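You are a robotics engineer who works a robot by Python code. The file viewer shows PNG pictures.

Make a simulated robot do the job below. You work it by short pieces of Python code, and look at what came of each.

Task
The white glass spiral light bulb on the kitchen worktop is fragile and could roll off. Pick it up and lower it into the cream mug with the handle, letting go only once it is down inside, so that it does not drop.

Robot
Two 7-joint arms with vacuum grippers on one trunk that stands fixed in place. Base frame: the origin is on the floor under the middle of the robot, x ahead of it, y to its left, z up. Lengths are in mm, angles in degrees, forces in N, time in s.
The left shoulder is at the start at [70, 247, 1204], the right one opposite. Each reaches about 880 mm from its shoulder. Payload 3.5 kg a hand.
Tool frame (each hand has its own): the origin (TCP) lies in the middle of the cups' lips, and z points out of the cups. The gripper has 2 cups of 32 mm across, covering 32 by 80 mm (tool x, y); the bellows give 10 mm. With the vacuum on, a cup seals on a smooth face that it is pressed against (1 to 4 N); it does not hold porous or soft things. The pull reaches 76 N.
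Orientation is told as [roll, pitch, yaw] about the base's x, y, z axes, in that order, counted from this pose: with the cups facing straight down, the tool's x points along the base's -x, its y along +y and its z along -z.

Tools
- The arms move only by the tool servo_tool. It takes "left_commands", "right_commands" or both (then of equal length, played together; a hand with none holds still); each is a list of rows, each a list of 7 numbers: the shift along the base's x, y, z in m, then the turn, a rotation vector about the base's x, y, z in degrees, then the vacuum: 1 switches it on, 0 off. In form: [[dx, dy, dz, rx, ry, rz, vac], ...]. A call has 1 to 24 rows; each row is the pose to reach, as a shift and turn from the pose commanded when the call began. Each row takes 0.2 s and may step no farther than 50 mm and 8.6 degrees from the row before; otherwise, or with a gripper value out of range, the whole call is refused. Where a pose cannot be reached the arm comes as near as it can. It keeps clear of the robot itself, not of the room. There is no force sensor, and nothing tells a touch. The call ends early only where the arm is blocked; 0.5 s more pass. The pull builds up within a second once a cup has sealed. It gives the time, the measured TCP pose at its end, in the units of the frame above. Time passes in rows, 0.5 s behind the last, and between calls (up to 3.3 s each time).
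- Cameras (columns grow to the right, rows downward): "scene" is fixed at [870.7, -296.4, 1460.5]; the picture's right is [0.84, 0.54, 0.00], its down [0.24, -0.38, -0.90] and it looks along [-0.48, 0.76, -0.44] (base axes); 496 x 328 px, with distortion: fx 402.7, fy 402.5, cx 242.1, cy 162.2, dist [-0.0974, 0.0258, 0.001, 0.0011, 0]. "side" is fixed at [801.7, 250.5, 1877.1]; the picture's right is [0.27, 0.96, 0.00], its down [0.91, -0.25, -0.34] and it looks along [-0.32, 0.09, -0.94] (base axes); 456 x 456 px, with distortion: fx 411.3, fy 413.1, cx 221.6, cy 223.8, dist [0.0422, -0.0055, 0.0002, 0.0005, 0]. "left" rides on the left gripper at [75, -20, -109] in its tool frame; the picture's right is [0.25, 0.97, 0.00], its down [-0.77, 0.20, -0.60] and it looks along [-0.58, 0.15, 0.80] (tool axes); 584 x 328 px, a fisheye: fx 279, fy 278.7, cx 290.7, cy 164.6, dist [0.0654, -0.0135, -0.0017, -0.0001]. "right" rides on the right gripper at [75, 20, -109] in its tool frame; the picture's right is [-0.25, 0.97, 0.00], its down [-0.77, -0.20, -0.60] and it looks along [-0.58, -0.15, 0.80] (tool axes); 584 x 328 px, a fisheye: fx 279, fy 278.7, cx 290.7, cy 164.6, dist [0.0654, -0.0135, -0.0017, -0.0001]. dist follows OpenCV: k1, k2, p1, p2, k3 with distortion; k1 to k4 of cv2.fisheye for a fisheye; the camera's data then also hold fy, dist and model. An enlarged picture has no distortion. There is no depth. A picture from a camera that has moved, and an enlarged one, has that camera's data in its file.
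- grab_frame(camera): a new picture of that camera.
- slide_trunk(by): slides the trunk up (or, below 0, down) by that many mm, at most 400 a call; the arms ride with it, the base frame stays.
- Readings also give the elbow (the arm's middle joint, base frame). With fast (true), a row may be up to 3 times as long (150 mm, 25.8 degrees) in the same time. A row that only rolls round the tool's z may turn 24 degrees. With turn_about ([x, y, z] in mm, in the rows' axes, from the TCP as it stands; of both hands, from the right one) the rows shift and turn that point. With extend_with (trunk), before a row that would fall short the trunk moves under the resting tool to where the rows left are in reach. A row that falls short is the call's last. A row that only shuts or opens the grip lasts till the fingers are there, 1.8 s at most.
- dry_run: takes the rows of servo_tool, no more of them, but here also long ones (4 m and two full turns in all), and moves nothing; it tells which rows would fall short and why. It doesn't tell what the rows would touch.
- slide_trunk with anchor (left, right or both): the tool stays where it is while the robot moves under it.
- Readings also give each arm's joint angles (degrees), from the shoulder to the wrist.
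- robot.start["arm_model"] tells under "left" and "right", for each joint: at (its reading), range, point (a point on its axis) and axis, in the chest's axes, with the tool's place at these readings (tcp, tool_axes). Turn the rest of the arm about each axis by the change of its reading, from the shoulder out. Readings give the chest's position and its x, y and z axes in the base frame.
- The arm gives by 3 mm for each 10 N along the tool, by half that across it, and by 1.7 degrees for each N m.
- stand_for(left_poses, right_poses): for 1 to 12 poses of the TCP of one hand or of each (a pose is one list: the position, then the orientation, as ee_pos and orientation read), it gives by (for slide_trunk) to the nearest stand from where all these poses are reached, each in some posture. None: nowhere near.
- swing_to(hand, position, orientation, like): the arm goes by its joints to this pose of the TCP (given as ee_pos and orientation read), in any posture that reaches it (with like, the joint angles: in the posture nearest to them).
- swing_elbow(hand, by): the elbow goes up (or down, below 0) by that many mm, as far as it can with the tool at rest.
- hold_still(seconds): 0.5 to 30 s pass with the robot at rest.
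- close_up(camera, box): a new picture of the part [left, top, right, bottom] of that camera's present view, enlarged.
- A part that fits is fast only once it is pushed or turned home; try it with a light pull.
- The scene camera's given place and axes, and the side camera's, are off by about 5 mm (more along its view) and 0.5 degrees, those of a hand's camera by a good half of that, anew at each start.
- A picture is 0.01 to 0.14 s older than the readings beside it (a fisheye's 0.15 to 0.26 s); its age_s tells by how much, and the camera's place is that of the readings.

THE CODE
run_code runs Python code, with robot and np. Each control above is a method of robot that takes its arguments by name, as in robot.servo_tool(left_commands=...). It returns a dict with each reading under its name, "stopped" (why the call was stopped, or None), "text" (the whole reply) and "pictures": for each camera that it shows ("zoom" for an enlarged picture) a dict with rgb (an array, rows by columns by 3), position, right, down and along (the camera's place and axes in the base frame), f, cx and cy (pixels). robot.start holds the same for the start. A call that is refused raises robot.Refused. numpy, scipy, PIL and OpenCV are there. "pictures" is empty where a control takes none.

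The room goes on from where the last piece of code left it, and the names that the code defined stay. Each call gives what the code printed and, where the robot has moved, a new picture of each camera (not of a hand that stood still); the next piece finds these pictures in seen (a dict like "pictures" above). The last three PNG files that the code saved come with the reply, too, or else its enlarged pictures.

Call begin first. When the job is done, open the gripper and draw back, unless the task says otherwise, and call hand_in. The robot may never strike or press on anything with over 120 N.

Request:
begin()

```text
The code runs in /workdir/runs/start0.
t: 0.0
left_ee_pos: [427.9, 475.8, 1282.1]
left_orientation: [0.0, 0.0, 0.0]
left_joint angles: [159.9, -1.7, -54.9, 93.8, -51.6, -67.7, -3.6]
left_elbow: [208.0, 262.1, 1535.2]
right_ee_pos: [454.8, 58.0, 1296.5]
right_orientation: [0.0, 0.0, 0.0]
right_joint angles: [155.6, -12.4, 53.9, 73.4, 59.0, -75.3, -4.3]
right_elbow: [226.1, -145.0, 1509.3]
trunk travel left (down, up): [-700.0, 140.0]
chest position: [-0.5, 0.2, 1203.9]
chest axes: [[1.0, 0.0, -0.0001], [0.0, 1.0, -0.0002], [0.0001, 0.0002, 1.0]]
at 0 s; pictures: scene, right, left, side
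```

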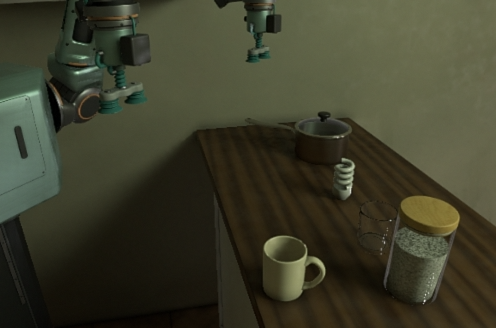

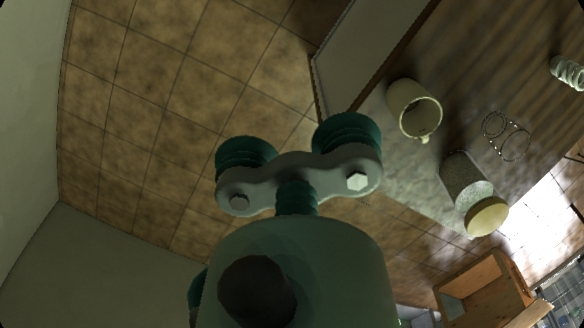

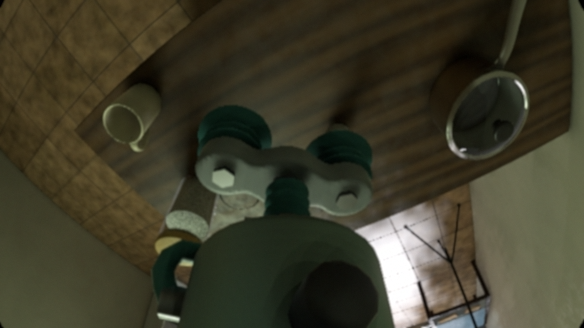

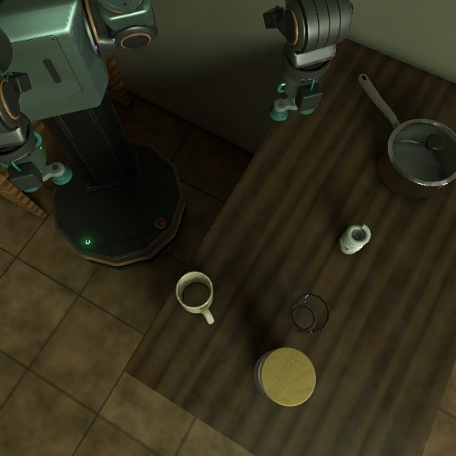

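```python
print(robot.start.keys())
for k,v in robot.start['pictures'].items():
    print(k,{a:(b if a!='rgb' else b.shape) for a,b in v.items()})
print(robot.start['arm_model'])
from PIL import Image
def save(p,name,scale=1):
    im=Image.fromarray(np.asarray(p['rgb'] if isinstance(p,dict) else p).astype(np.uint8))
    if scale!=1: im=im.resize((int(im.width*scale),int(im.height*scale)),Image.LANCZOS)
    im.save(name)
z1=robot.close_up(camera='scene',box=[310,145,380,215])
z2=robot.close_up(camera='side',box=[320,205,390,275])
z3=robot.close_up(camera='scene',box=[245,220,345,320])
print(z1['text'])
for i,z in enumerate([z1,z2,z3]):
    p=z['pictures']['zoom']; print({a:(b if a!='rgb' else b.shape) for a,b in p.items()}); save(p,f'z{i}.png')
```

```text
dict_keys(['stopped', 'text', 't', 'left_ee_pos', 'left_orientation', 'left_joint angles', 'left_elbow', 'right_ee_pos', 'right_orientation', 'right_joint angles', 'right_elbow', 'trunk travel left (down, up)', 'chest position', 'chest axes', 'pictures', 'arm_model'])
scene {'position': array([ 870.7, -296.4, 1460.5]), 'right': array([0.8444, 0.5356, 0.    ]), 'down': array([ 0.2381, -0.3753, -0.8958]), 'along': array([-0.4798,  0.7565, -0.4444]), 'f': 402.7, 'cx': 242.1, 'cy': 162.2, 'fy': 402.5, 'dist': array([-0.0974,  0.0258,  0.001 ,  0.0011,  0.    ]), 'model': 'radial', 'age_s': 0.039, 'rgb': (328, 496, 3)}
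right {'position': array([ 380.5,   76.3, 1404.9]), 'right': array([ 2.520e-01,  9.677e-01, -2.000e-04]), 'down': array([ 0.7718, -0.2009,  0.6034]), 'along': array([ 0.5839, -0.1523, -0.7975]), 'f': 279.0, 'cx': 290.7, 'cy': 164.6, 'fy': 278.7, 'dist': array([ 0.0654, -0.0135, -0.0017, -0.0001]), 'model': 'fisheye', 'age_s': 0.227, 'rgb': (328, 584, 3)}
left {'position': array([ 353.6,  457.1, 1390.6]), 'right': array([-2.537e-01,  9.673e-01, -7.000e-04]), 'down': array([0.7703, 0.2024, 0.6047]), 'along': array([ 0.5849,  0.1529, -0.7966]), 'f': 279.0, 'cx': 290.7, 'cy': 164.6, 'fy': 278.7, 'dist': array([ 0.0654, -0.0135, -0.0017, -0.0001]), 'model': 'fisheye', 'age_s': 0.231, 'rgb': (328, 584, 3)}
side {'position': array([ 801.7,  250.5, 1877.1]), 'right': array([0.265 , 0.9643, 0.    ]), 'down': array([ 0.9084, -0.2496, -0.3354]), 'along': array([-0.3234,  0.0889, -0.9421]), 'f': 411.3, 'cx': 221.6, 'cy': 223.8, 'fy': 413.1, 'dist': array([ 0.0422, -0.0055,  0.0002,  0.0005,  0.    ]), 'model': 'radial', 'age_s': 0.032, 'rgb': (456, 456, 3)}
{'left': {'at': [159.89, -1.71, -54.91, 93.75, -51.61, -67.69, -3.58], 'range': [[-66.0, 170.0], [-23.0, 147.0], [-147.0, 147.0], [2.0, 144.0], [-84.0, 84.0], [-115.0, 115.0], [-172.0, 172.0]], 'point': [[69.9, 174.0, 0.1], [69.9, 246.5, 0.1], [106.7, 243.3, 100.7], [209.7, 261.2, 330.0], [355.7, 471.4, 298.5], [427.5, 475.9, 269.0], [427.5, 475.9, 214.0]], 'axis': [[0.0, -1.0, -0.0002], [-0.939, -0.0001, 0.3438], [-0.3436, 0.0301, -0.9386], [-0.7625, 0.5745, 0.2976], [0.3788, 0.0235, 0.9252], [0.0624, -0.998, -0.0002], [-0.0001, -0.0002, 1.0]], 'slides': [False, False, False, False, False, False, False], 'tcp': [427.5, 475.9, 79.0], 'tool_axes': [[-1.0, 0.0, -0.0001], [0.0, 1.0, 0.0002], [0.0001, 0.0002, -1.0]]}, 'right': {'at':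 [155.62, -12.39, 53.87, 73.43, 59.0, -75.3, -4.31], 'range': [[-66.0, 170.0], [-23.0, 147.0], [-147.0, 147.0], [2.0, 144.0], [-84.0, 84.0], [-115.0, 115.0], [-172.0, 172.0]], 'point': [[69.9, -174.4, 0.0], [69.9, -246.9, 0.0], [113.1, -223.9, 95.4], [228.3, -145.8, 305.4], [379.9, 62.9, 302.0], [454.8, 57.2, 282.3], [454.8, 57.3, 227.3]], 'axis': [[0.0, -1.0, -0.0002], [0.9109, 0.0001, -0.4126], [0.403, 0.2145, 0.8897], [-0.7879, 0.5759, 0.2181], [-0.2534, 0.0195, -0.9672], [-0.0752, -0.9972, -0.0004], [-0.0004, 0.0004, -1.0]], 'slides': [False, False, False, False, False, False, False], 'tcp': [454.7, 57.3, 92.3], 'tool_axes': [[-1.0, 0.0, 0.0004], [0.0, 1.0, 0.0004], [-0.0004, 0.0004, -1.0]]}}
4.58 times; it has an f, cx and cy of its own
{'position': array([ 870.7, -296.4, 1460.5]), 'right': array([0.8444, 0.5356, 0.    ]), 'down': array([ 0.2381, -0.3753, -0.8958]), 'along': array([-0.4798,  0.7565, -0.4444]), 'f': 1845.0, 'cx': -227.5, 'cy': 79.7, 'age_s': 0.039, 'rgb': (324, 496, 3)}
{'position': array([ 801.7,  250.5, 1877.1]), 'right': array([0.265 , 0.9643, 0.    ]), 'down': array([ 0.9084, -0.2496, -0.3354]), 'along': array([-0.3234,  0.0889, -0.9421]), 'f': 2699.6, 'cx': -642.4, 'cy': 122.7, 'age_s': 0.032, 'rgb': (456, 456, 3)}
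{'position': array([ 870.7, -296.4, 1460.5]), 'right': array([0.8444, 0.5356, 0.    ]), 'down': array([ 0.2381, -0.3753, -0.8958]), 'along': array([-0.4798,  0.7565, -0.4444]), 'f': 1268.6, 'cx': 78.3, 'cy': -182.6, 'age_s': 0.039, 'rgb': (324, 496, 3)}
at 0 s; pictures: z0.png, z1.png, z2.png
```

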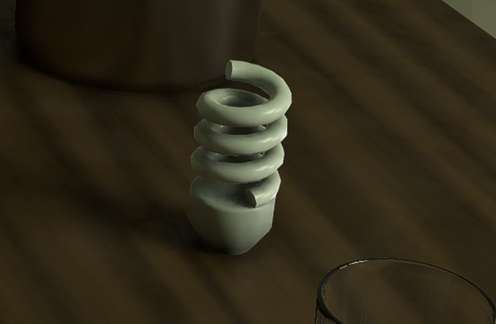

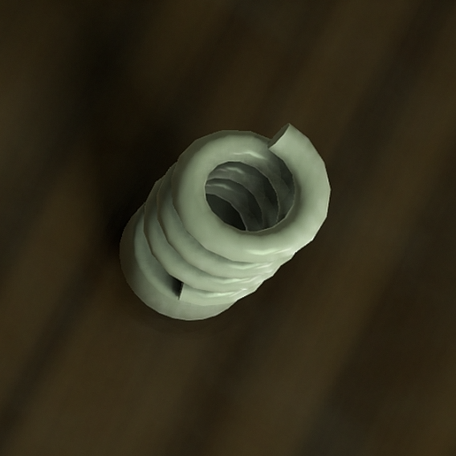

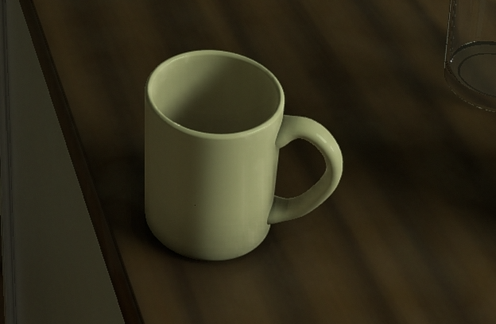

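```python
import cv2
def ray(p,u,v):
    f=p['f']; fy=p.get('fy',f)
    K=np.array([[f,0,p['cx']],[0,fy,p['cy']],[0,0,1.]])
    pt=np.array([[[u,v]]],float)
    if p.get('model')=='fisheye':
        x,y=cv2.fisheye.undistortPoints(pt,K,np.array(p['dist'],float))[0,0]
    elif p.get('model')=='radial':
        x,y=cv2.undistortPoints(pt,K,np.array(p['dist'],float))[0,0]
    else:
        x,y=(u-p['cx'])/f,(v-p['cy'])/fy
    d=x*np.array(p['right'])+y*np.array(p['down'])+np.array(p['along'])
    return np.array(p['position'],float),d/np.linalg.norm(d)
def proj(p,X):
    X=np.atleast_2d(np.array(X,float))-p['position']
    c=np.stack([X@p['right'],X@p['down'],X@p['along']],1)
    f=p['f']; fy=p.get('fy',f)
    K=np.array([[f,0,p['cx']],[0,fy,p['cy']],[0,0,1.]])
    if p.get('model')=='fisheye':
        return cv2.fisheye.projectPoints(c[None],np.zeros(3),np.zeros(3),K,np.array(p['dist'],float))[0][0]
    d=np.array(p['dist'],float) if p.get('model')=='radial' else np.zeros(5)
    return cv2.projectPoints(c,np.zeros(3),np.zeros(3),K,d)[0][:,0]
def tri(*rs):
    A=np.zeros((3,3));b=np.zeros(3)
    for o,d in rs:
        M=np.eye(3)-np.outer(d,d);A+=M;b+=M@o
    X=np.linalg.solve(A,b)
    return X,[round(float(np.linalg.norm(np.cross(X-o,d))),1) for o,d in rs]
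def onz(p,u,v,z):
    o,d=ray(p,u,v);return o+d*(z-o[2])/d[2]
Z1,Z2,Z3=[z['pictures']['zoom'] for z in (z1,z2,z3)]
print('tip',tri(ray(Z1,229,70),ray(Z2,279,136)))
print('low end',tri(ray(Z1,252,198),ray(Z2,181,291)))
z4=robot.close_up(camera='side',box=[160,260,230,330]); Z4=z4['pictures']['zoom']; save(Z4,'z0.png')
z5=robot.close_up(camera='right',box=[370,65,460,155]); Z5=z5['pictures']['zoom']; save(Z5,'z1.png')
z6=robot.close_up(camera='right',box=[520,40,584,104]); Z6=z6['pictures']['zoom']; save(Z6,'z2.png')
S=robot.start['pictures']
print('corner',tri(ray(S['scene'],196,130),ray(S['side'],345,39)))
```

```text
tip (array([587.34426606, 637.77158232, 999.46628692]), [1.9, 1.9])
low end (array([618.6648538 , 607.71351207, 939.99388157]), [2.1, 2.1])
corner (array([-54.1867141 , 865.66942485, 860.36521639]), [25.1, 25.1])
at 0 s; pictures: z0.png, z1.png, z2.png
```

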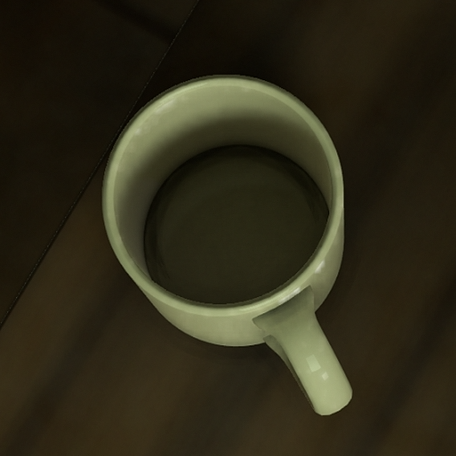

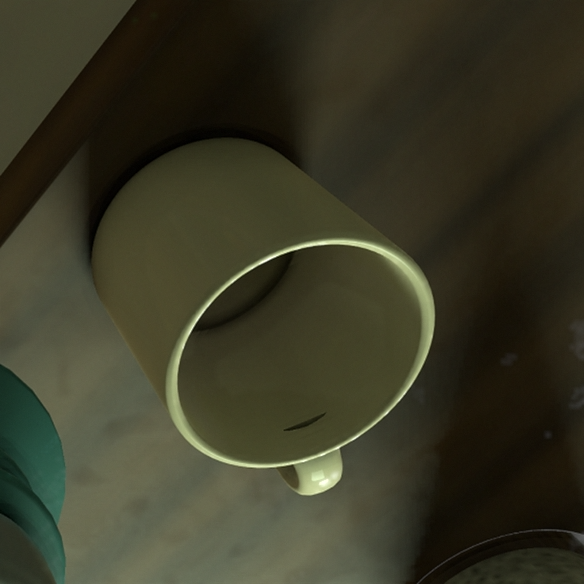

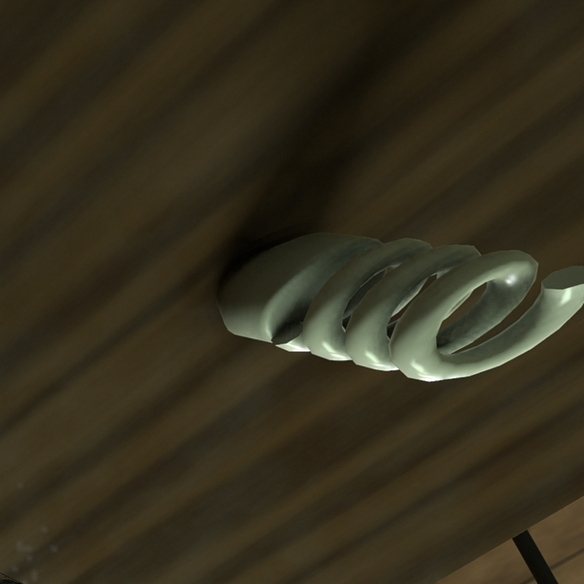

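```python
from scipy.optimize import least_squares
def fitcircle(obs,x0):
    def res(x):
        r=[]
        for p,pts in obs:
            for u,v in pts:
                P=onz(p,u,v,x[2]); r.append(np.hypot(P[0]-x[0],P[1]-x[1])-x[3])
        return r
    s=least_squares(res,x0); return s.x.round(1),np.round(s.fun,1)
o3=[(146,88),(160,64),(205,50),(250,58),(284,95),(272,122),(225,138),(175,128)]
o4=[(102,197),(125,128),(225,74),(315,118),(344,200),(315,276),(225,317),(135,278)]
o5=[(166,390),(200,308),(330,239),(410,258),(436,315),(400,400),(260,468),(190,445)]
print(fitcircle([(Z3,o3),(Z4,o4),(Z5,o5)],[600,250,1000,40]))
print(fitcircle([(Z3,o3),(Z4,o4)],[600,250,1000,40]))
i4=[(114,197),(135,133),(225,84),(308,125),(335,200),(308,268),(225,305),(142,268)]
print(fitcircle([(Z3,o3),(Z5,o5)],[600,250,1000,40]))
print('tip',tri(ray(Z1,229,70),ray(Z2,279,136),ray(Z6,565,277)))
print('low end',tri(ray(Z1,252,198),ray(Z2,181,291),ray(Z6,288,333)))
for z in (880,890,900,910):
    print(z,onz(Z3,210,260,z),onz(Z1,232,254,z),onz(Z5,215,138,z), onz(Z4,235,346,z))
```

```text
(array([ 630.9,  236.6, 1001.6,   39.9]), array([ 4.5,  1.6, -3.5, -6.7, -6. , -2.4,  2.8,  5.9, -0.5,  0.5,  2.2,
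        0.8,  0.1, -0.4, -1.9, -2.3, -3.1, -7. , -4.1,  1.6,  5.1,  6.8,
        4.7,  1.1]))
(array([626.6, 237.1, 996.3,  39.8]), array([ 1.1,  1. ,  0.2, -0.6, -1.8, -1.8, -0.7,  0.8, -0.4, -1.2, -0.7,
       -0.8,  0.8,  2.2,  1.7,  0.1]))
(array([ 631.6,  235.9, 1001.9,   39.9]), array([ 4.8,  2.1, -3.1, -6.5, -6.5, -3. ,  2.2,  5.7, -3.8, -6.8, -3.1,
        2.5,  5.6,  6.5,  3.5,  0. ]))
tip (array([ 591.17178555,  632.70277972, 1010.54054471]), [8.3, 0.9, 7.7])
low end (array([621.3142447 , 604.81571643, 949.81815497]), [7.7, 1.4, 7.8])
880 [633.67282883 225.99221399 880.        ] [599.65988033 641.17028491 880.        ] [610.47105338 256.76603757 880.        ] [660.4999957  226.17368424 880.        ]
890 [637.75598424 216.99320945 890.        ] [604.32896077 625.01920335 890.        ] [606.08981784 253.32793435 890.        ] [661.91610245 226.41765491 890.        ]
900 [641.83913964 207.9942049  900.        ] [608.99804121 608.86812178 900.        ] [601.7085823  249.88983114 900.        ] [663.33220921 226.66162558 900.        ]
910 [645.92229504 198.99520035 910.        ] [613.66712165 592.71704021 910.        ] [597.32734676 246.45172793 910.        ] [664.74831596 226.90559625 910.        ]
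at 0 s; pictures: none, as the robot has not moved
```

```python
print('jar top',tri(ray(S['scene'],430,213),ray(S['side'],289,377)))
print('glass top',tri(ray(S['scene'],378,211),ray(S['side'],310,313)))
print('pot knob',tri(ray(S['scene'],324,114),ray(S['side'],436,142)))
print('pot handle',tri(ray(S['scene'],249,120),ray(S['side'],363,77)))
from scipy.spatial.transform import Rotation as Rot
R0=np.diag([-1.,1,-1])
def Rof(o): return Rot.from_euler('xyz',o,degrees=True).as_matrix()@R0
def oof(R): return Rot.from_matrix(R@R0.T).as_euler('xyz',degrees=True)
state={'last':robot.start,'vac':{'left':0,'right':0}}
cmd={h:(np.array(robot.start[h+'_ee_pos'],float),Rof(robot.start[h+'_orientation'])) for h in ('left','right')}
def rows_to(hand,pos,R,step=30,astep=6,vac=None,n=None):
    p0,Ra=cmd[hand]
    d=np.array(pos,float)-p0
    rv=Rot.from_matrix(R@Ra.T).as_rotvec(degrees=True)
    if n is None: n=max(1,int(np.ceil(max(np.linalg.norm(d)/step,np.linalg.norm(rv)/astep))))
    v=state['vac'][hand] if vac is None else vac
    return d,rv,n,v
def move(hand,pos,R=None,step=30,astep=6,vac=None,quiet=False,**kw):
    if R is None: R=cmd[hand][1]
    elif np.ndim(R)==1: R=Rof(R)
    d,rv,n,v=rows_to(hand,pos,R,step,astep,vac)
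    done=0
    while done<n:
        m=min(24,n-done)
        rows=[[*(d*(i+1)/n/1000),*(rv*(i+1)/n),v] for i in range(m)]
        r=robot.servo_tool(**{hand+'_commands':[[float(a) for a in row] for row in rows]},**kw)
        p0,Ra=cmd[hand]
        cmd[hand]=(p0+d*m/n,Rot.from_rotvec(rv*m/n,degrees=True).as_matrix()@Ra)
        state['last']=r; state['vac'][hand]=v
        done+=m
        if r['stopped']:
            print('STOPPED',r['stopped'],r['text'])
            cmd[hand]=(np.array(r[hand+'_ee_pos'],float),Rof(r[hand+'_orientation']))
            break
    if not quiet: print(hand,r[hand+'_ee_pos'],r[hand+'_orientation'],'cmd',cmd[hand][0].round(1),r[hand+'_joint angles'])
    return r
def dry(hand,pos,R):
    if np.ndim(R)==1: R=Rof(R)
    d,rv,n,v=rows_to(hand,pos,R)
    r=robot.dry_run(**{hand+'_commands':[[float(a) for a in [*(d/1000),*rv,v]]]})
    print(r['text']); return r
dry('left',[640,620,1110],[0,0,0])
```

```text
jar top (array([ 840.42229856,  365.96543383, 1075.919136  ]), [2.0, 2.0])
glass top (array([736.14893888, 461.12865337, 990.79004273]), [3.2, 3.2])
pot knob (array([ 447.32528555,  860.64906429, 1032.89777416]), [3.0, 3.0])
pot handle (array([203.76714539, 797.34388408, 984.67265315]), [0.7, 0.7])
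every row is in reach
at 0 s; pictures: scene, side
```

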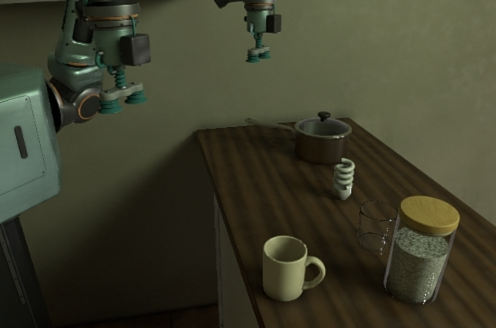

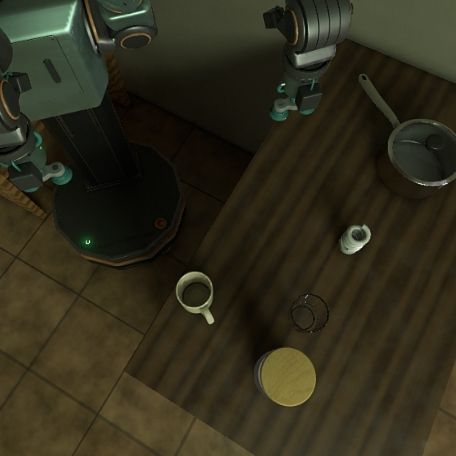

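```python
r=move('left',[650,630,1120],[0,0,0])
def zoom_at(cam,X,half,name=None):
    p=robot.grab_frame(camera=cam)['pictures'][cam]
    u,v=proj(p,X)[0]
    H,W=p['rgb'].shape[:2]
    hw=half*(W/H if False else 1)
    box=[int(max(0,u-hw)),int(max(0,v-half)),int(min(W,u+hw)),int(min(H,v+half))]
    z=robot.close_up(camera=cam,box=box)['pictures']['zoom']
    if name: save(z,name)
    return z
A1=zoom_at('left',[602,620,970],50,'z0.png')
```

```text
left [639.8, 626.7, 1125.1] [0.0, -0.1, 0.0] cmd [ 650.  630. 1120.] [107.4, 33.4, -9.2, 10.8, -9.1, -93.7, -25.4]
at 3 s; pictures: scene, left, side, z0.png
```

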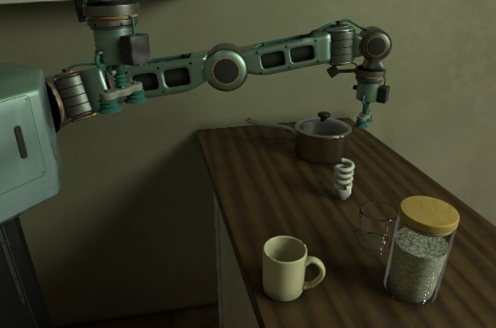

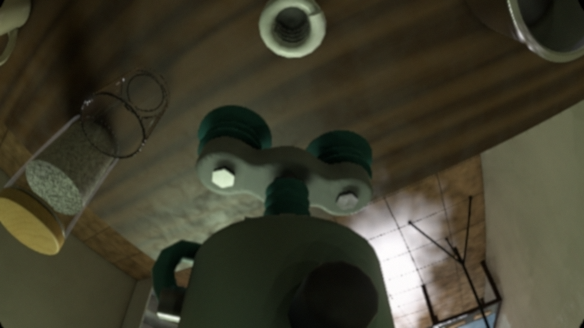

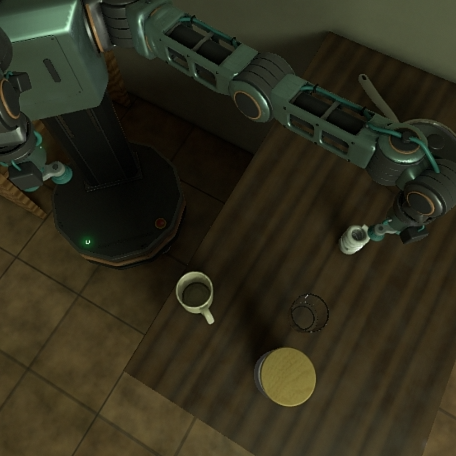

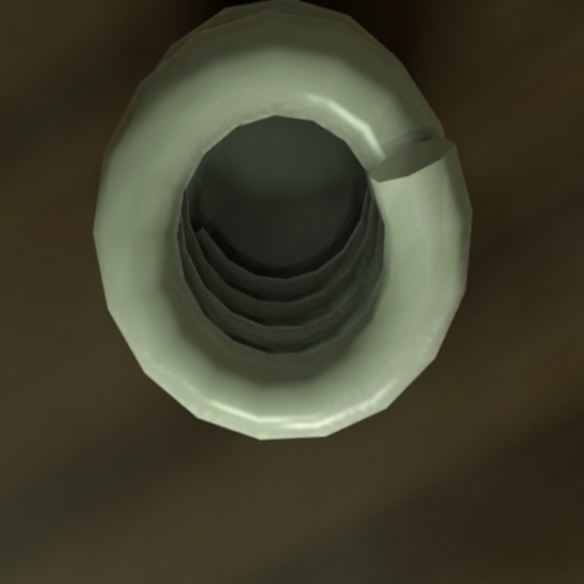

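```python
print(r['text'])
r=move('left',[500,570,1120],[0,0,0])
print(r['text'])
```

```text
t: 2.9
left_ee_pos: [639.8, 626.7, 1125.1]
left_orientation: [0.0, -0.1, 0.0]
left_joint angles: [107.4, 33.4, -9.2, 10.8, -9.1, -93.7, -25.4]
left_elbow: [362.2, 447.2, 1264.2]
left hand out of reach, approached as far as the arm can: row 11 (row 11: the arm is stretched; short by 14.0 mm and 0.0 degrees)
right_ee_pos: [454.3, 58.5, 1296.6]
right_orientation: [0.0, 0.0, 0.0]
right_joint angles: [155.6, -12.4, 53.9, 73.4, 59.0, -75.3, -4.3]
right_elbow: [229.8, -144.0, 1509.0]
left joints allow a turn about the tool's z of: [150.0, -210.0]
trunk travel left (down, up): [-700.0, 140.0]
chest position: [-0.7, -0.6, 1204.4]
chest axes: [[1.0, 0.0002, 0.0004], [-0.0002, 1.0, -0.0002], [-0.0004, 0.0002, 1.0]]
left [489.1, 561.7, 1127.5] [0.0, 0.0, 0.0] cmd [ 500.  570. 1120.] [135.0, 9.4, -60.3, 83.1, -56.9, -48.3, -5.1]
t: 5.5
left_ee_pos: [489.1, 561.7, 1127.5]
left_orientation: [0.0, 0.0, 0.0]
left_joint angles: [135.0, 9.4, -60.3, 83.1, -56.9, -48.3, -5.1]
left_elbow: [326.7, 330.4, 1439.4]
right_ee_pos: [455.2, 58.4, 1296.3]
right_orientation: [0.0, 0.1, 0.0]
right_joint angles: [155.6, -12.5, 53.9, 73.3, 59.1, -75.3, -4.4]
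right_elbow: [229.8, -144.0, 1509.0]
left joints allow a turn about the tool's z of: [180.0, -250.0]
trunk travel left (down, up): [-700.0, 140.0]
chest position: [0.8, 0.2, 1203.6]
chest axes: [[1.0, 0.0, -0.0003], [0.0, 1.0, -0.0004], [0.0003, 0.0004, 1.0]]
at 6 s; pictures: scene, left, side
```

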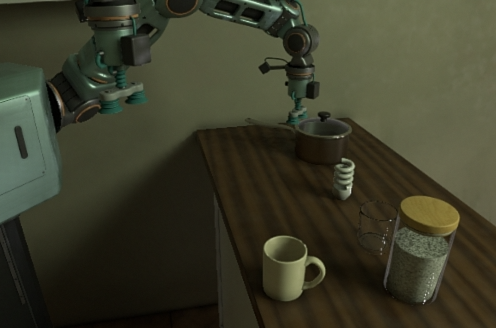

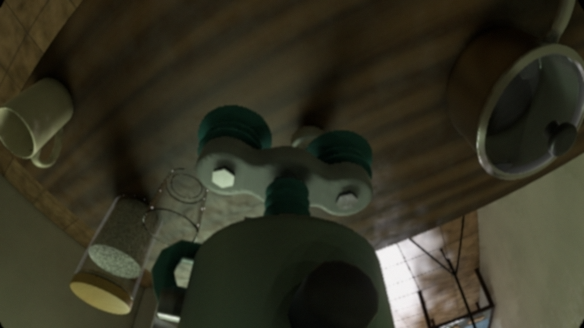

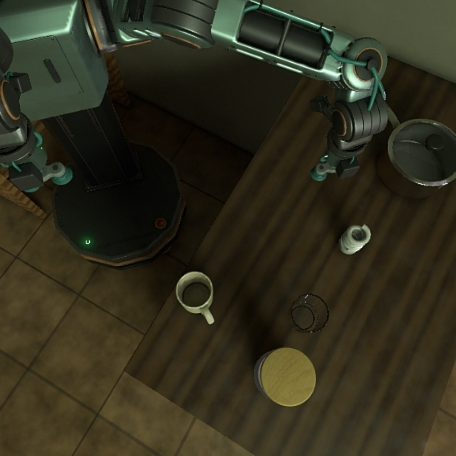

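```python
def sync(hand,r=None):
    r=r or state['last']
    cmd[hand]=(np.array(r[hand+'_ee_pos'],float),Rof(r[hand+'_orientation']))
sync('left')
dry('left',[560,590,1060],[0,-40,25])
r=move('left',[560,590,1070],[0,-40,25])
print(r['text'])
A2=zoom_at('left',[602,620,955],75,'z0.png')
```

```text
every row is in reach
left [559.3, 591.4, 1071.9] [0.0, -39.8, 24.8] cmd [ 560.  590. 1070.] [131.0, 6.8, -55.1, 101.1, -39.4, 6.8, 4.8]
t: 7.5
left_ee_pos: [559.3, 591.4, 1071.9]
left_orientation: [0.0, -39.8, 24.8]
left_joint angles: [131.0, 6.8, -55.1, 101.1, -39.4, 6.8, 4.8]
left_elbow: [348.5, 311.3, 1421.6]
right_ee_pos: [455.0, 57.2, 1296.7]
right_orientation: [0.0, 0.1, 0.0]
right_joint angles: [155.5, -12.4, 53.9, 73.4, 59.1, -75.3, -4.4]
right_elbow: [229.8, -144.0, 1509.0]
left joints allow a turn about the tool's z of: [190.0, -210.0]
trunk travel left (down, up): [-700.0, 140.0]
chest position: [1.0, -0.2, 1203.9]
chest axes: [[1.0, 0.0, -0.0005], [0.0, 1.0, -0.0001], [0.0005, 0.0001, 1.0]]
at 8 s; pictures: scene, left, side, z0.png
```

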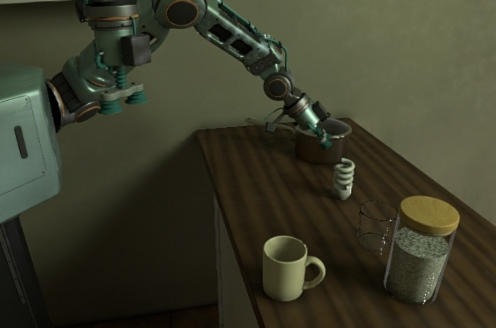

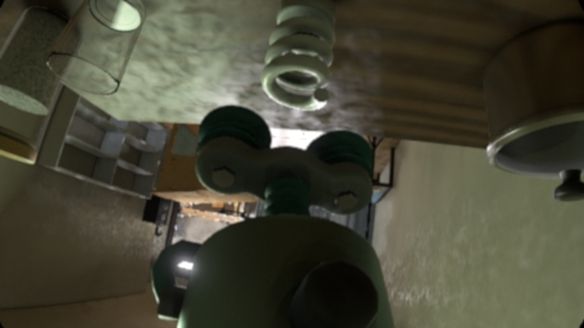

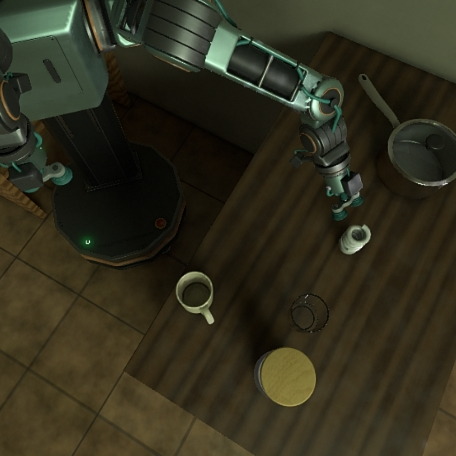

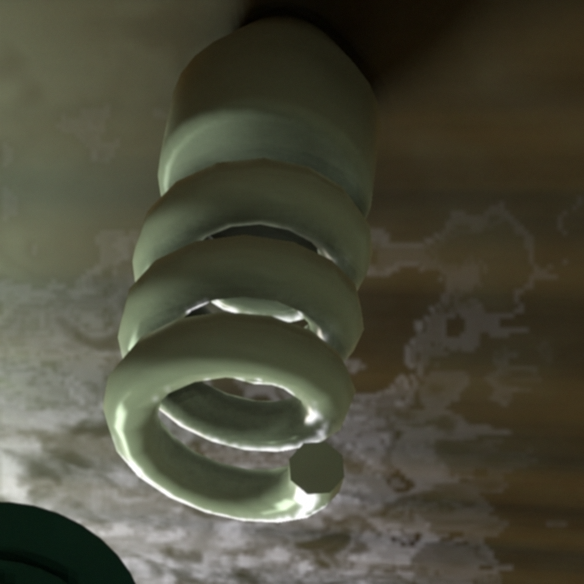

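```python
print('tip',tri(ray(A1,412,160),ray(A2,316,468)))
print({k:v for k,v in A2.items() if k!='rgb'})
dry('left',[520,560,1000],[0,-45,30])
r=move('left',[520,560,1010],[0,-45,30])
A3=zoom_at('left',[602,620,955],80,'z0.png')
```

```text
tip (array([ 586.68067374,  629.02009032, 1012.23062352]), [2.6, 2.6])
{'position': array([ 453. ,  520.8, 1106.1]), 'right': array([-0.5822,  0.7966, -0.1624]), 'down': array([0.1002, 0.2686, 0.958 ]), 'along': array([ 0.8068,  0.5415, -0.2362]), 'f': 954.8, 'cx': 209.3, 'cy': 710.5, 'age_s': 0.224}
every row is in reach
left [518.8, 561.0, 1010.9] [0.0, -45.0, 29.8] cmd [ 520.  560. 1010.] [126.9, 4.4, -50.2, 115.2, -33.7, 26.8, 5.7]
at 9 s; pictures: scene, left, side, z0.png
```

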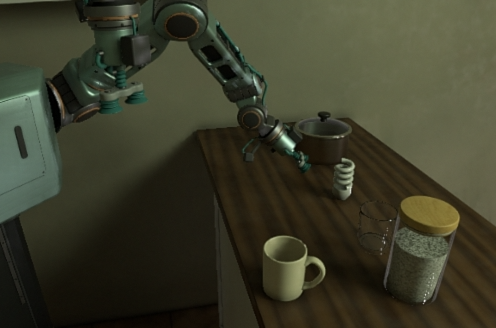

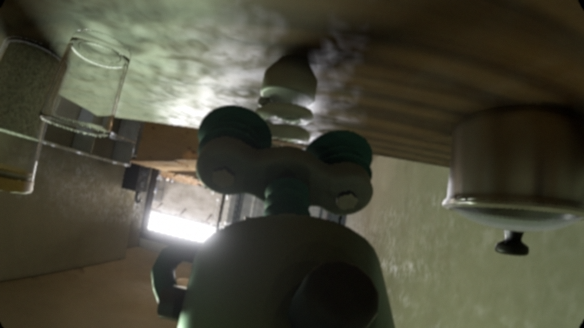

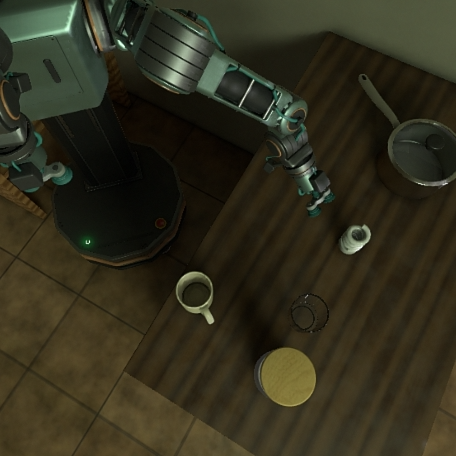

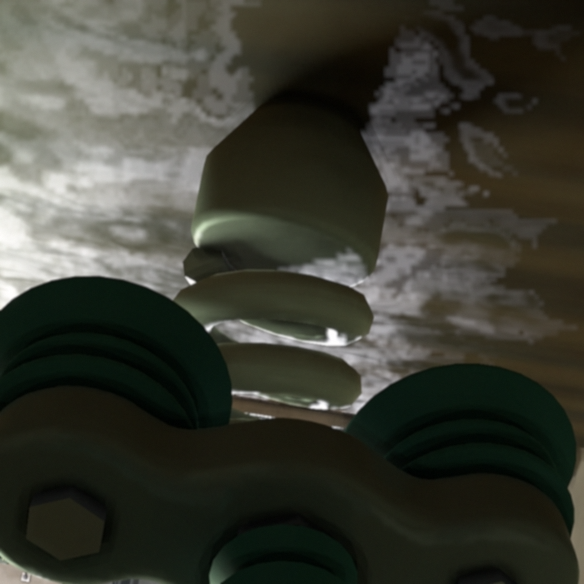

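```python
C1=robot.close_up(camera='left',box=[185,85,385,200])['pictures']['zoom']; C1pose=(np.array(r['left_ee_pos']),Rof(r['left_orientation']))
save(C1,'z2.png')
poses={'A1':(np.array([639.8,626.7,1125.1]),Rof([0,-0.1,0])),'A2':(np.array([559.3,591.4,1071.9]),Rof([0,-39.8,24.8])),'A3':C1pose}
def here(h='left'):
    r=state['last']; return (np.array(r[h+'_ee_pos'],float),Rof(r[h+'_orientation']))
r=move('left',[540,580,1080],[0,-35,30])
dry('left',[600,590,1070],[0,-25,80])
r=move('left',[600,590,1075],[0,-25,80])
A4=zoom_at('left',[602,620,965],70,'z0.png'); poses['A4']=here()
dry('left',[575,630,1075],[0,-20,-30])
```

```text
left [539.8, 583.0, 1082.3] [0.0, -34.8, 29.9] cmd [ 540.  580. 1080.] [134.0, 4.3, -55.1, 103.3, -36.5, -0.4, 9.3]
every row is in reach
left [601.6, 592.9, 1074.9] [0.1, -25.0, 80.0] cmd [ 600.  590. 1075.] [125.0, 5.7, -43.8, 75.1, -15.8, -39.2, 64.2]
every row is in reach
at 13 s; pictures: scene, left, side, z2.png, z0.png
```

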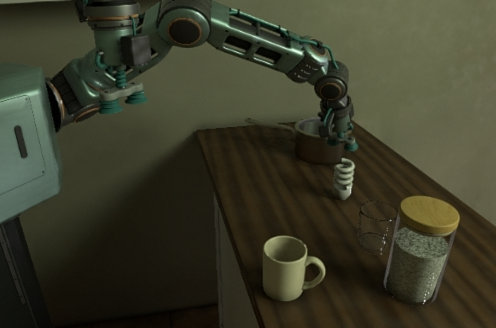

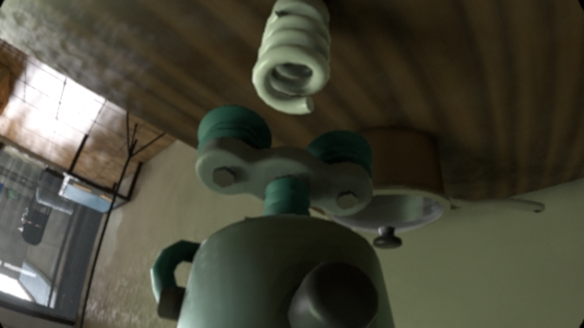

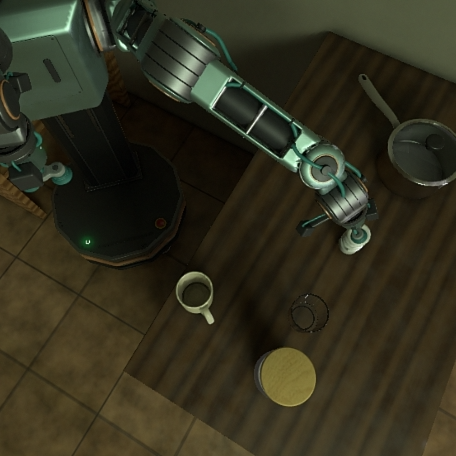

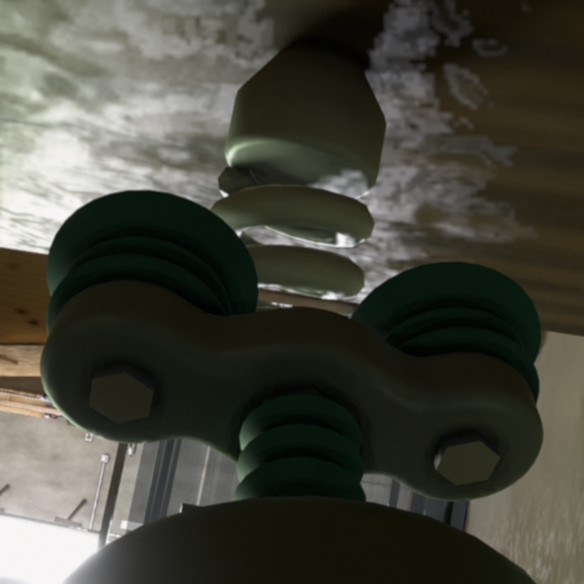

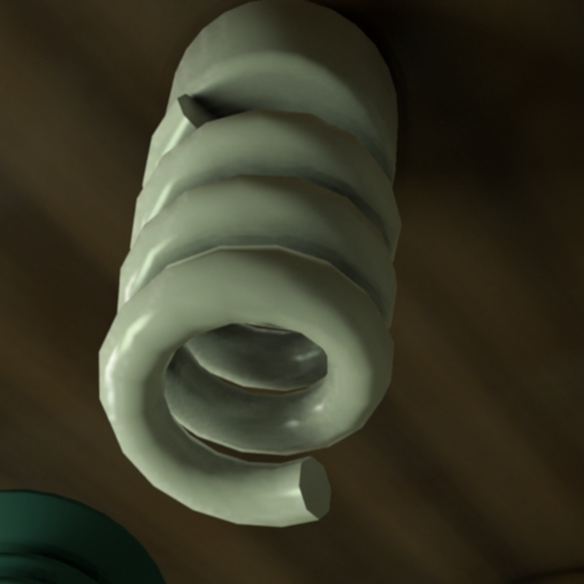

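```python
r=move('left',[590,610,1085],[0,-20,20],quiet=True)
r=move('left',[575,635,1080],[0,-15,-30])
A5=zoom_at('left',[602,620,975],70,'z0.png'); poses['A5']=here()
r=move('left',[595,620,1085],[0,-8,25])
A6=zoom_at('left',[602,620,985],65,'z1.png'); poses['A6']=here()
def overlay(p,curves,name,pts=None):
    im=np.ascontiguousarray(np.clip(np.asarray(p['rgb']).astype(float)*1.4,0,255).astype(np.uint8))
    for c,col in curves:
        uv=proj(p,c)
        for u,v in uv:
            if abs(u)<5000 and abs(v)<5000: cv2.circle(im,(int(round(u)),int(round(v))),1,col,-1)
    save(im,name)
th=np.linspace(0,2*np.pi,60)
def cups(pose):
    P,R=pose
    return np.vstack([P+np.stack([16*np.cos(th),s*24+16*np.sin(th),0*th],1)@R.T for s in (-1,1)])
overlay(C1,[(cups(C1pose),(255,0,0))],'z2.png')
```

```text
left [576.8, 637.6, 1079.9] [0.1, -15.2, -30.3] cmd [ 575.  635. 1080.] [122.1, 35.2, -45.2, 43.6, -67.7, -48.7, -18.8]
left [596.5, 621.1, 1085.3] [0.2, -8.0, 25.2] cmd [ 595.  620. 1085.] [125.8, 24.2, -42.9, 56.2, -42.8, -52.6, 21.0]
at 20 s; pictures: scene, left, side, z0.png, z1.png, z2.png
```

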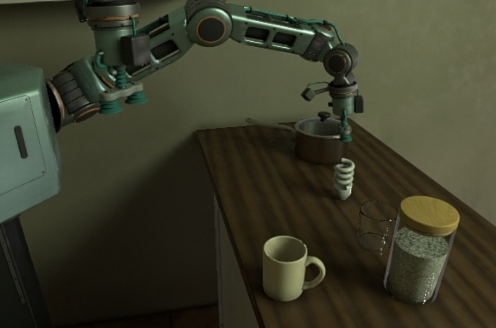

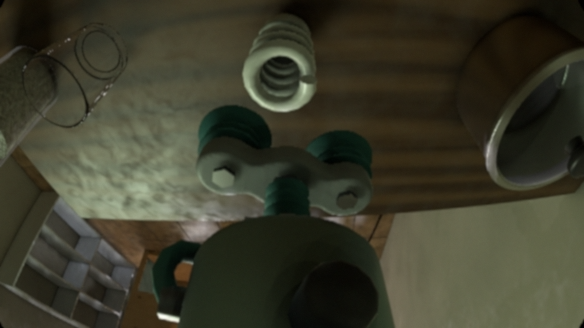

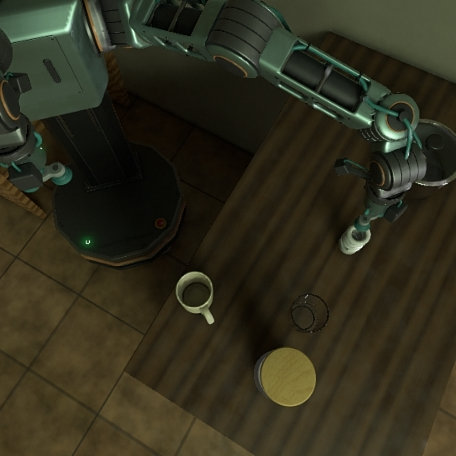

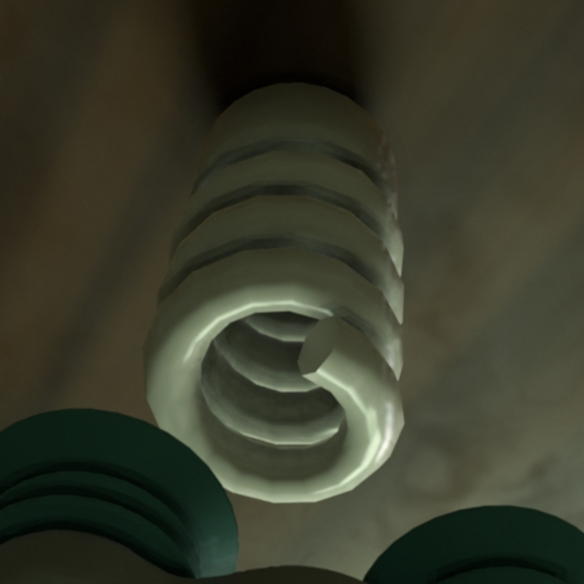

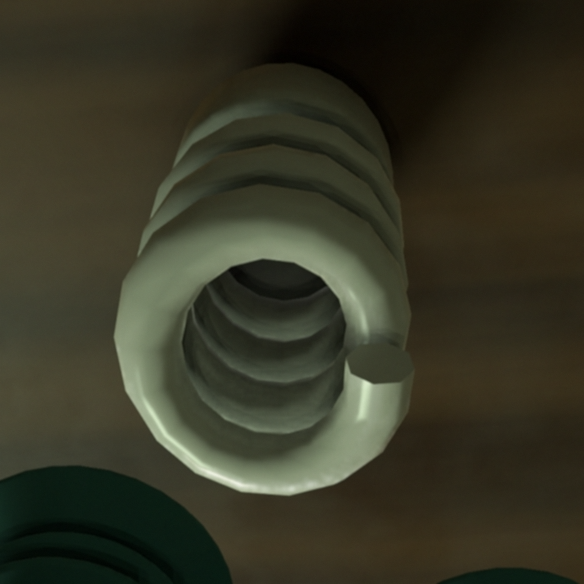

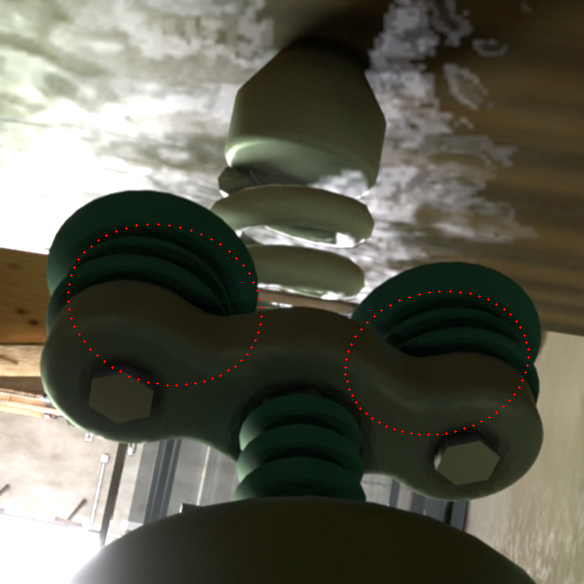

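```python
poses['C1']=C1pose
imgs={'A1':A1,'A2':A2,'A3':A3,'A4':A4,'A5':A5,'A6':A6,'C1':C1}
def corr(p,m,Rt=None):
    # m: shift in camera axes (mm), rotation in camera axes (deg)
    C=np.stack([p['right'],p['down'],p['along']],1)
    q=dict(p); q['position']=np.array(p['position'])+C@m[:3]
    C2=C@Rot.from_rotvec(m[3:6],degrees=True).as_matrix()
    q['right'],q['down'],q['along']=C2.T
    return q
tipobs={'A1':(412,160),'A2':(316,468),'A4':(315,488),'A5':(318,346),'A6':(380,364)}
cupL=[(47,268),(60,228),(90,200),(135,190),(190,200),(235,230),(257,275)]
cupR=[(354,315),(385,282),(420,266),(455,262),(500,272),(530,298),(541,330)]
sil={'A6':[(115,338),(122,283),(275,184),(126,390),(160,445),(230,487),(290,494),(345,474),(385,440),(182,335),(200,290),(270,259),(325,281),(345,325)],
'A4':[(99,370),(115,318),(165,265),(265,245),(350,275),(392,345),(385,395),(330,443),(110,420),(145,470),(230,520),(280,527),(163,385),(180,345),(240,323),(310,335)],
'A2':[(104,400),(125,360),(245,315),(330,345),(355,395),(120,445),(180,495),(270,521),(118,335),(135,290),(250,237),(340,270),(364,330),(133,265),(150,205),(260,160),(350,200),(372,250)],
'A1':[(94,232),(105,155),(108,305),(145,375),(200,418),(262,439),(325,436),(385,408),(437,357),(467,285),(472,215),(185,185),(220,135),(275,116),(335,135)],
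'A5':[(143,370),(160,300),(270,248),(160,435),(225,490),(300,502),(355,488),(403,420),(201,365),(230,322),(280,312)]}
def helix(h,t):
    cx,cy,Rr,pitch,a0,zt=h[:6]
    a=np.radians(a0)-t
    return np.stack([cx+Rr*np.cos(a),cy+Rr*np.sin(a),zt-pitch*t/(2*np.pi)],1)
tt=np.linspace(0,3.45*2*np.pi,1500)
def resid(x,usesil=True):
    m=x[:6];h=x[6:13]; dP=x[15:].reshape(-1,3)
    r=list(m[:3]/3*0.4)+list(m[3:]/0.35*0.4)+list(dP.ravel()/0.7*0.4)+[(x[13]-16)*1.0,(x[14]-24)*1.0]
    cam={}
    for i,k in enumerate(tipobs):
        q=corr(imgs[k],m); q['position']=q['position']+dP[i]; cam[k]=q
    tip=helix(h,np.array([0.]))[0]
    for k,(u,v) in tipobs.items():
        o,d=ray(cam[k],u,v); r+=list(np.cross(tip-o,d)*2)
    P,R=poses['C1']; q=corr(C1,m)
    for s,pts in ((-1,cupL),(1,cupR)):
        for u,v in pts:
            o,d=ray(q,u,v); o=R.T@(o-P); d=R.T@d
            X=o+d*(0-o[2])/d[2]; r.append(np.hypot(X[0],X[1]-s*x[14])-x[13])
    if usesil:
        H=helix(h,tt)
        for k,pts in sil.items():
            for u,v in pts:
                o,d=ray(cam[k],u,v); dist=np.linalg.norm(np.cross(H-o,d),axis=1)
                mins=[i for i in range(1,len(dist)-1) if dist[i]<=dist[i-1] and dist[i]<=dist[i+1]]
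                if k!='A2': mins=[i for i in mins if tt[i]<2.4*np.pi] or [int(np.argmin(dist[:500]))]
                e=dist[mins]-h[6]; r.append(e[np.argmin(abs(e))]*0.7)
    return np.array(r)
x0=np.r_[np.zeros(6),602,620,18,17,135,1010,5.5,16,24,np.zeros(15)]
s=least_squares(lambda x:np.r_[resid(x,False),(x[6:13]-x0[6:13])*0.01],x0); print(s.x[:15].round(2),np.abs(s.fun).max())
print(helix(s.x[6:13],np.array([0.])))
s=least_squares(resid,s.x,loss='soft_l1',f_scale=0.5); print(s.x.round(2),np.abs(s.fun).max(),s.fun.std())
mL=s.x[:6]; Hx=s.x[6:13]
overlay(corr(A2,mL),[(helix(Hx,tt[::6]),(255,0,0))],'z0.png')
overlay(corr(A4,mL),[(helix(Hx,tt[::6]),(255,0,0))],'z1.png')
overlay(corr(C1,mL),[(helix(Hx,tt[::6]),(255,0,0)),(cups(C1pose),(255,255,0))],'z2.png')
```

```text
[-1.50000e-01  3.22000e+00  5.92000e+00 -2.10000e-01  2.20000e-01
 -2.00000e-02  6.03310e+02  6.19740e+02  1.69000e+01  1.70000e+01
  1.34780e+02  1.01401e+03  5.50000e+00  1.64300e+01  2.43000e+01] 0.7913358321644451
[[ 591.40601514  631.73938325 1014.01101604]]
[-4.0000e-02  3.2600e+00  7.1000e+00 -1.5000e-01  1.5000e-01  2.0000e-02
  6.0635e+02  6.1812e+02  1.9880e+01  1.6920e+01  1.3642e+02  1.0141e+03
  5.4900e+00  1.6310e+01  2.4100e+01  8.0000e-02 -9.5000e-01 -7.1000e-01
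 -1.8400e+00 -1.9000e-01 -5.0000e-02  1.3000e-01  8.3000e-01  2.7000e-01
  2.2800e+00  8.1000e-01  4.0000e-01 -2.4000e-01 -4.1000e-01 -2.0000e-02] 1.303314098974905 0.2814668907115751
at 20 s; pictures: z0.png, z1.png, z2.png
```

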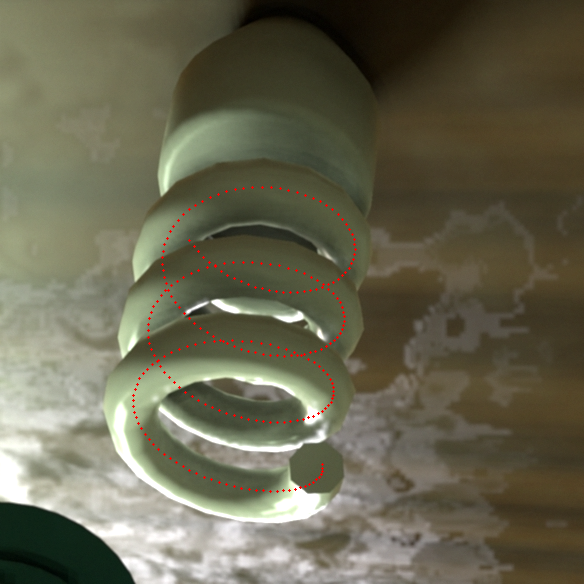

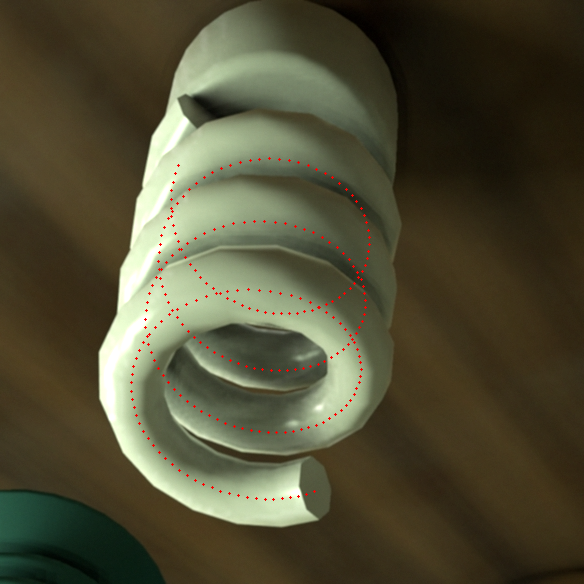

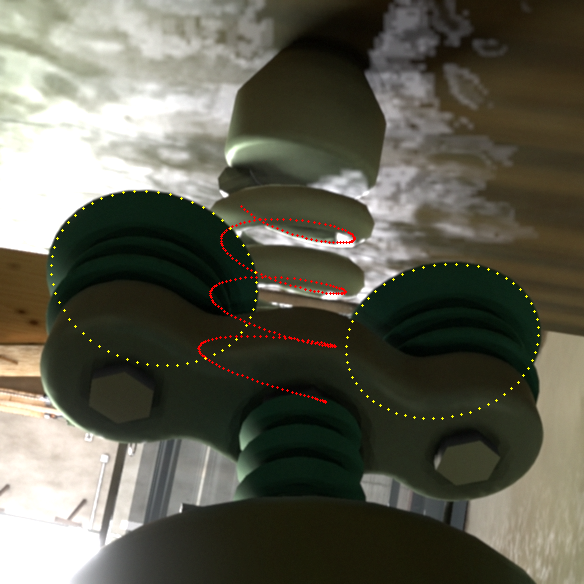

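```python
def on_axis_plane(p,u,v,c):
    o,d=ray(p,u,v); n=np.r_[c[0]-o[0],c[1]-o[1],0]; n/=np.linalg.norm(n)
    X=o+d*((np.r_[c[:2],0]-o)@n)/(d@n); lat=np.cross([0,0,1],n)
    return round(float((X-np.r_[c[:2],0])@lat),1),round(float(X[2]),1)
q=corr(A3,mL)
for uv in [(265,102),(355,125),(207,155),(387,192),(192,232),(377,270),(183,265),(374,318),(362,385)]: print(uv,on_axis_plane(q,*uv,Hx[:2]))
dry('right',[440,330,1120],[0,-45,65])
dry('right',[470,360,1070],[0,-45,65])
```

```text
(265, 102) (-12.1, 905.5)
(355, 125) (12.0, 906.5)
(207, 155) (-24.0, 923.1)
(387, 192) (23.3, 922.9)
(192, 232) (-23.7, 944.1)
(377, 270) (24.2, 944.2)
(183, 265) (-24.3, 953.1)
(374, 318) (25.5, 956.9)
(362, 385) (25.5, 974.6)
every row is in reach
right hand would fall short: row 1 (row 1: the arm would meet the robot's body; short by 67.0 mm and 14.0 degrees; no clear posture reaches the last pose from here; it does with the tool turned by [4.0, 10.0, 11.0] degrees about the base axes; with extend_with the robot looks for a place from which the rows are in reach)
at 20 s; pictures: scene, side
```

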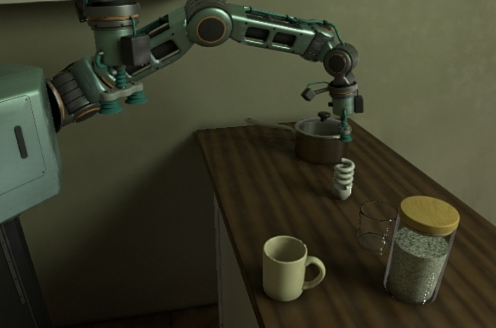

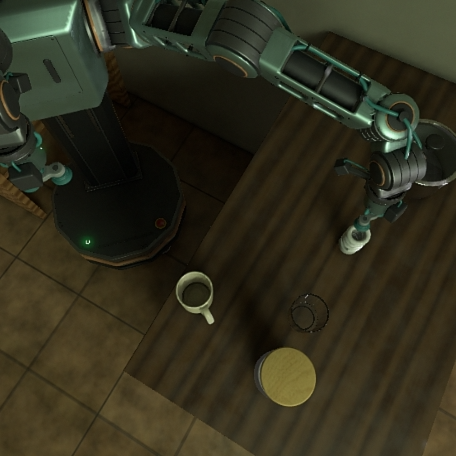

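```python
sync('right')
d=dry('right',[470,270,1090],[0,-55,55])
if 'every row is in reach' in d['text']:
    r=move('right',[470,270,1090],[0,-55,55])
    B1=zoom_at('right',[606,618,985],50,'z0.png'); poses['B1']=here('right')
```

```text
every row is in reach
right [468.9, 270.3, 1088.1] [-0.3, -54.9, 55.2] cmd [ 470.  270. 1090.] [129.0, -17.4, 60.8, 97.9, 21.0, 19.2, -23.6]
at 23 s; pictures: scene, right, side, z0.png
```

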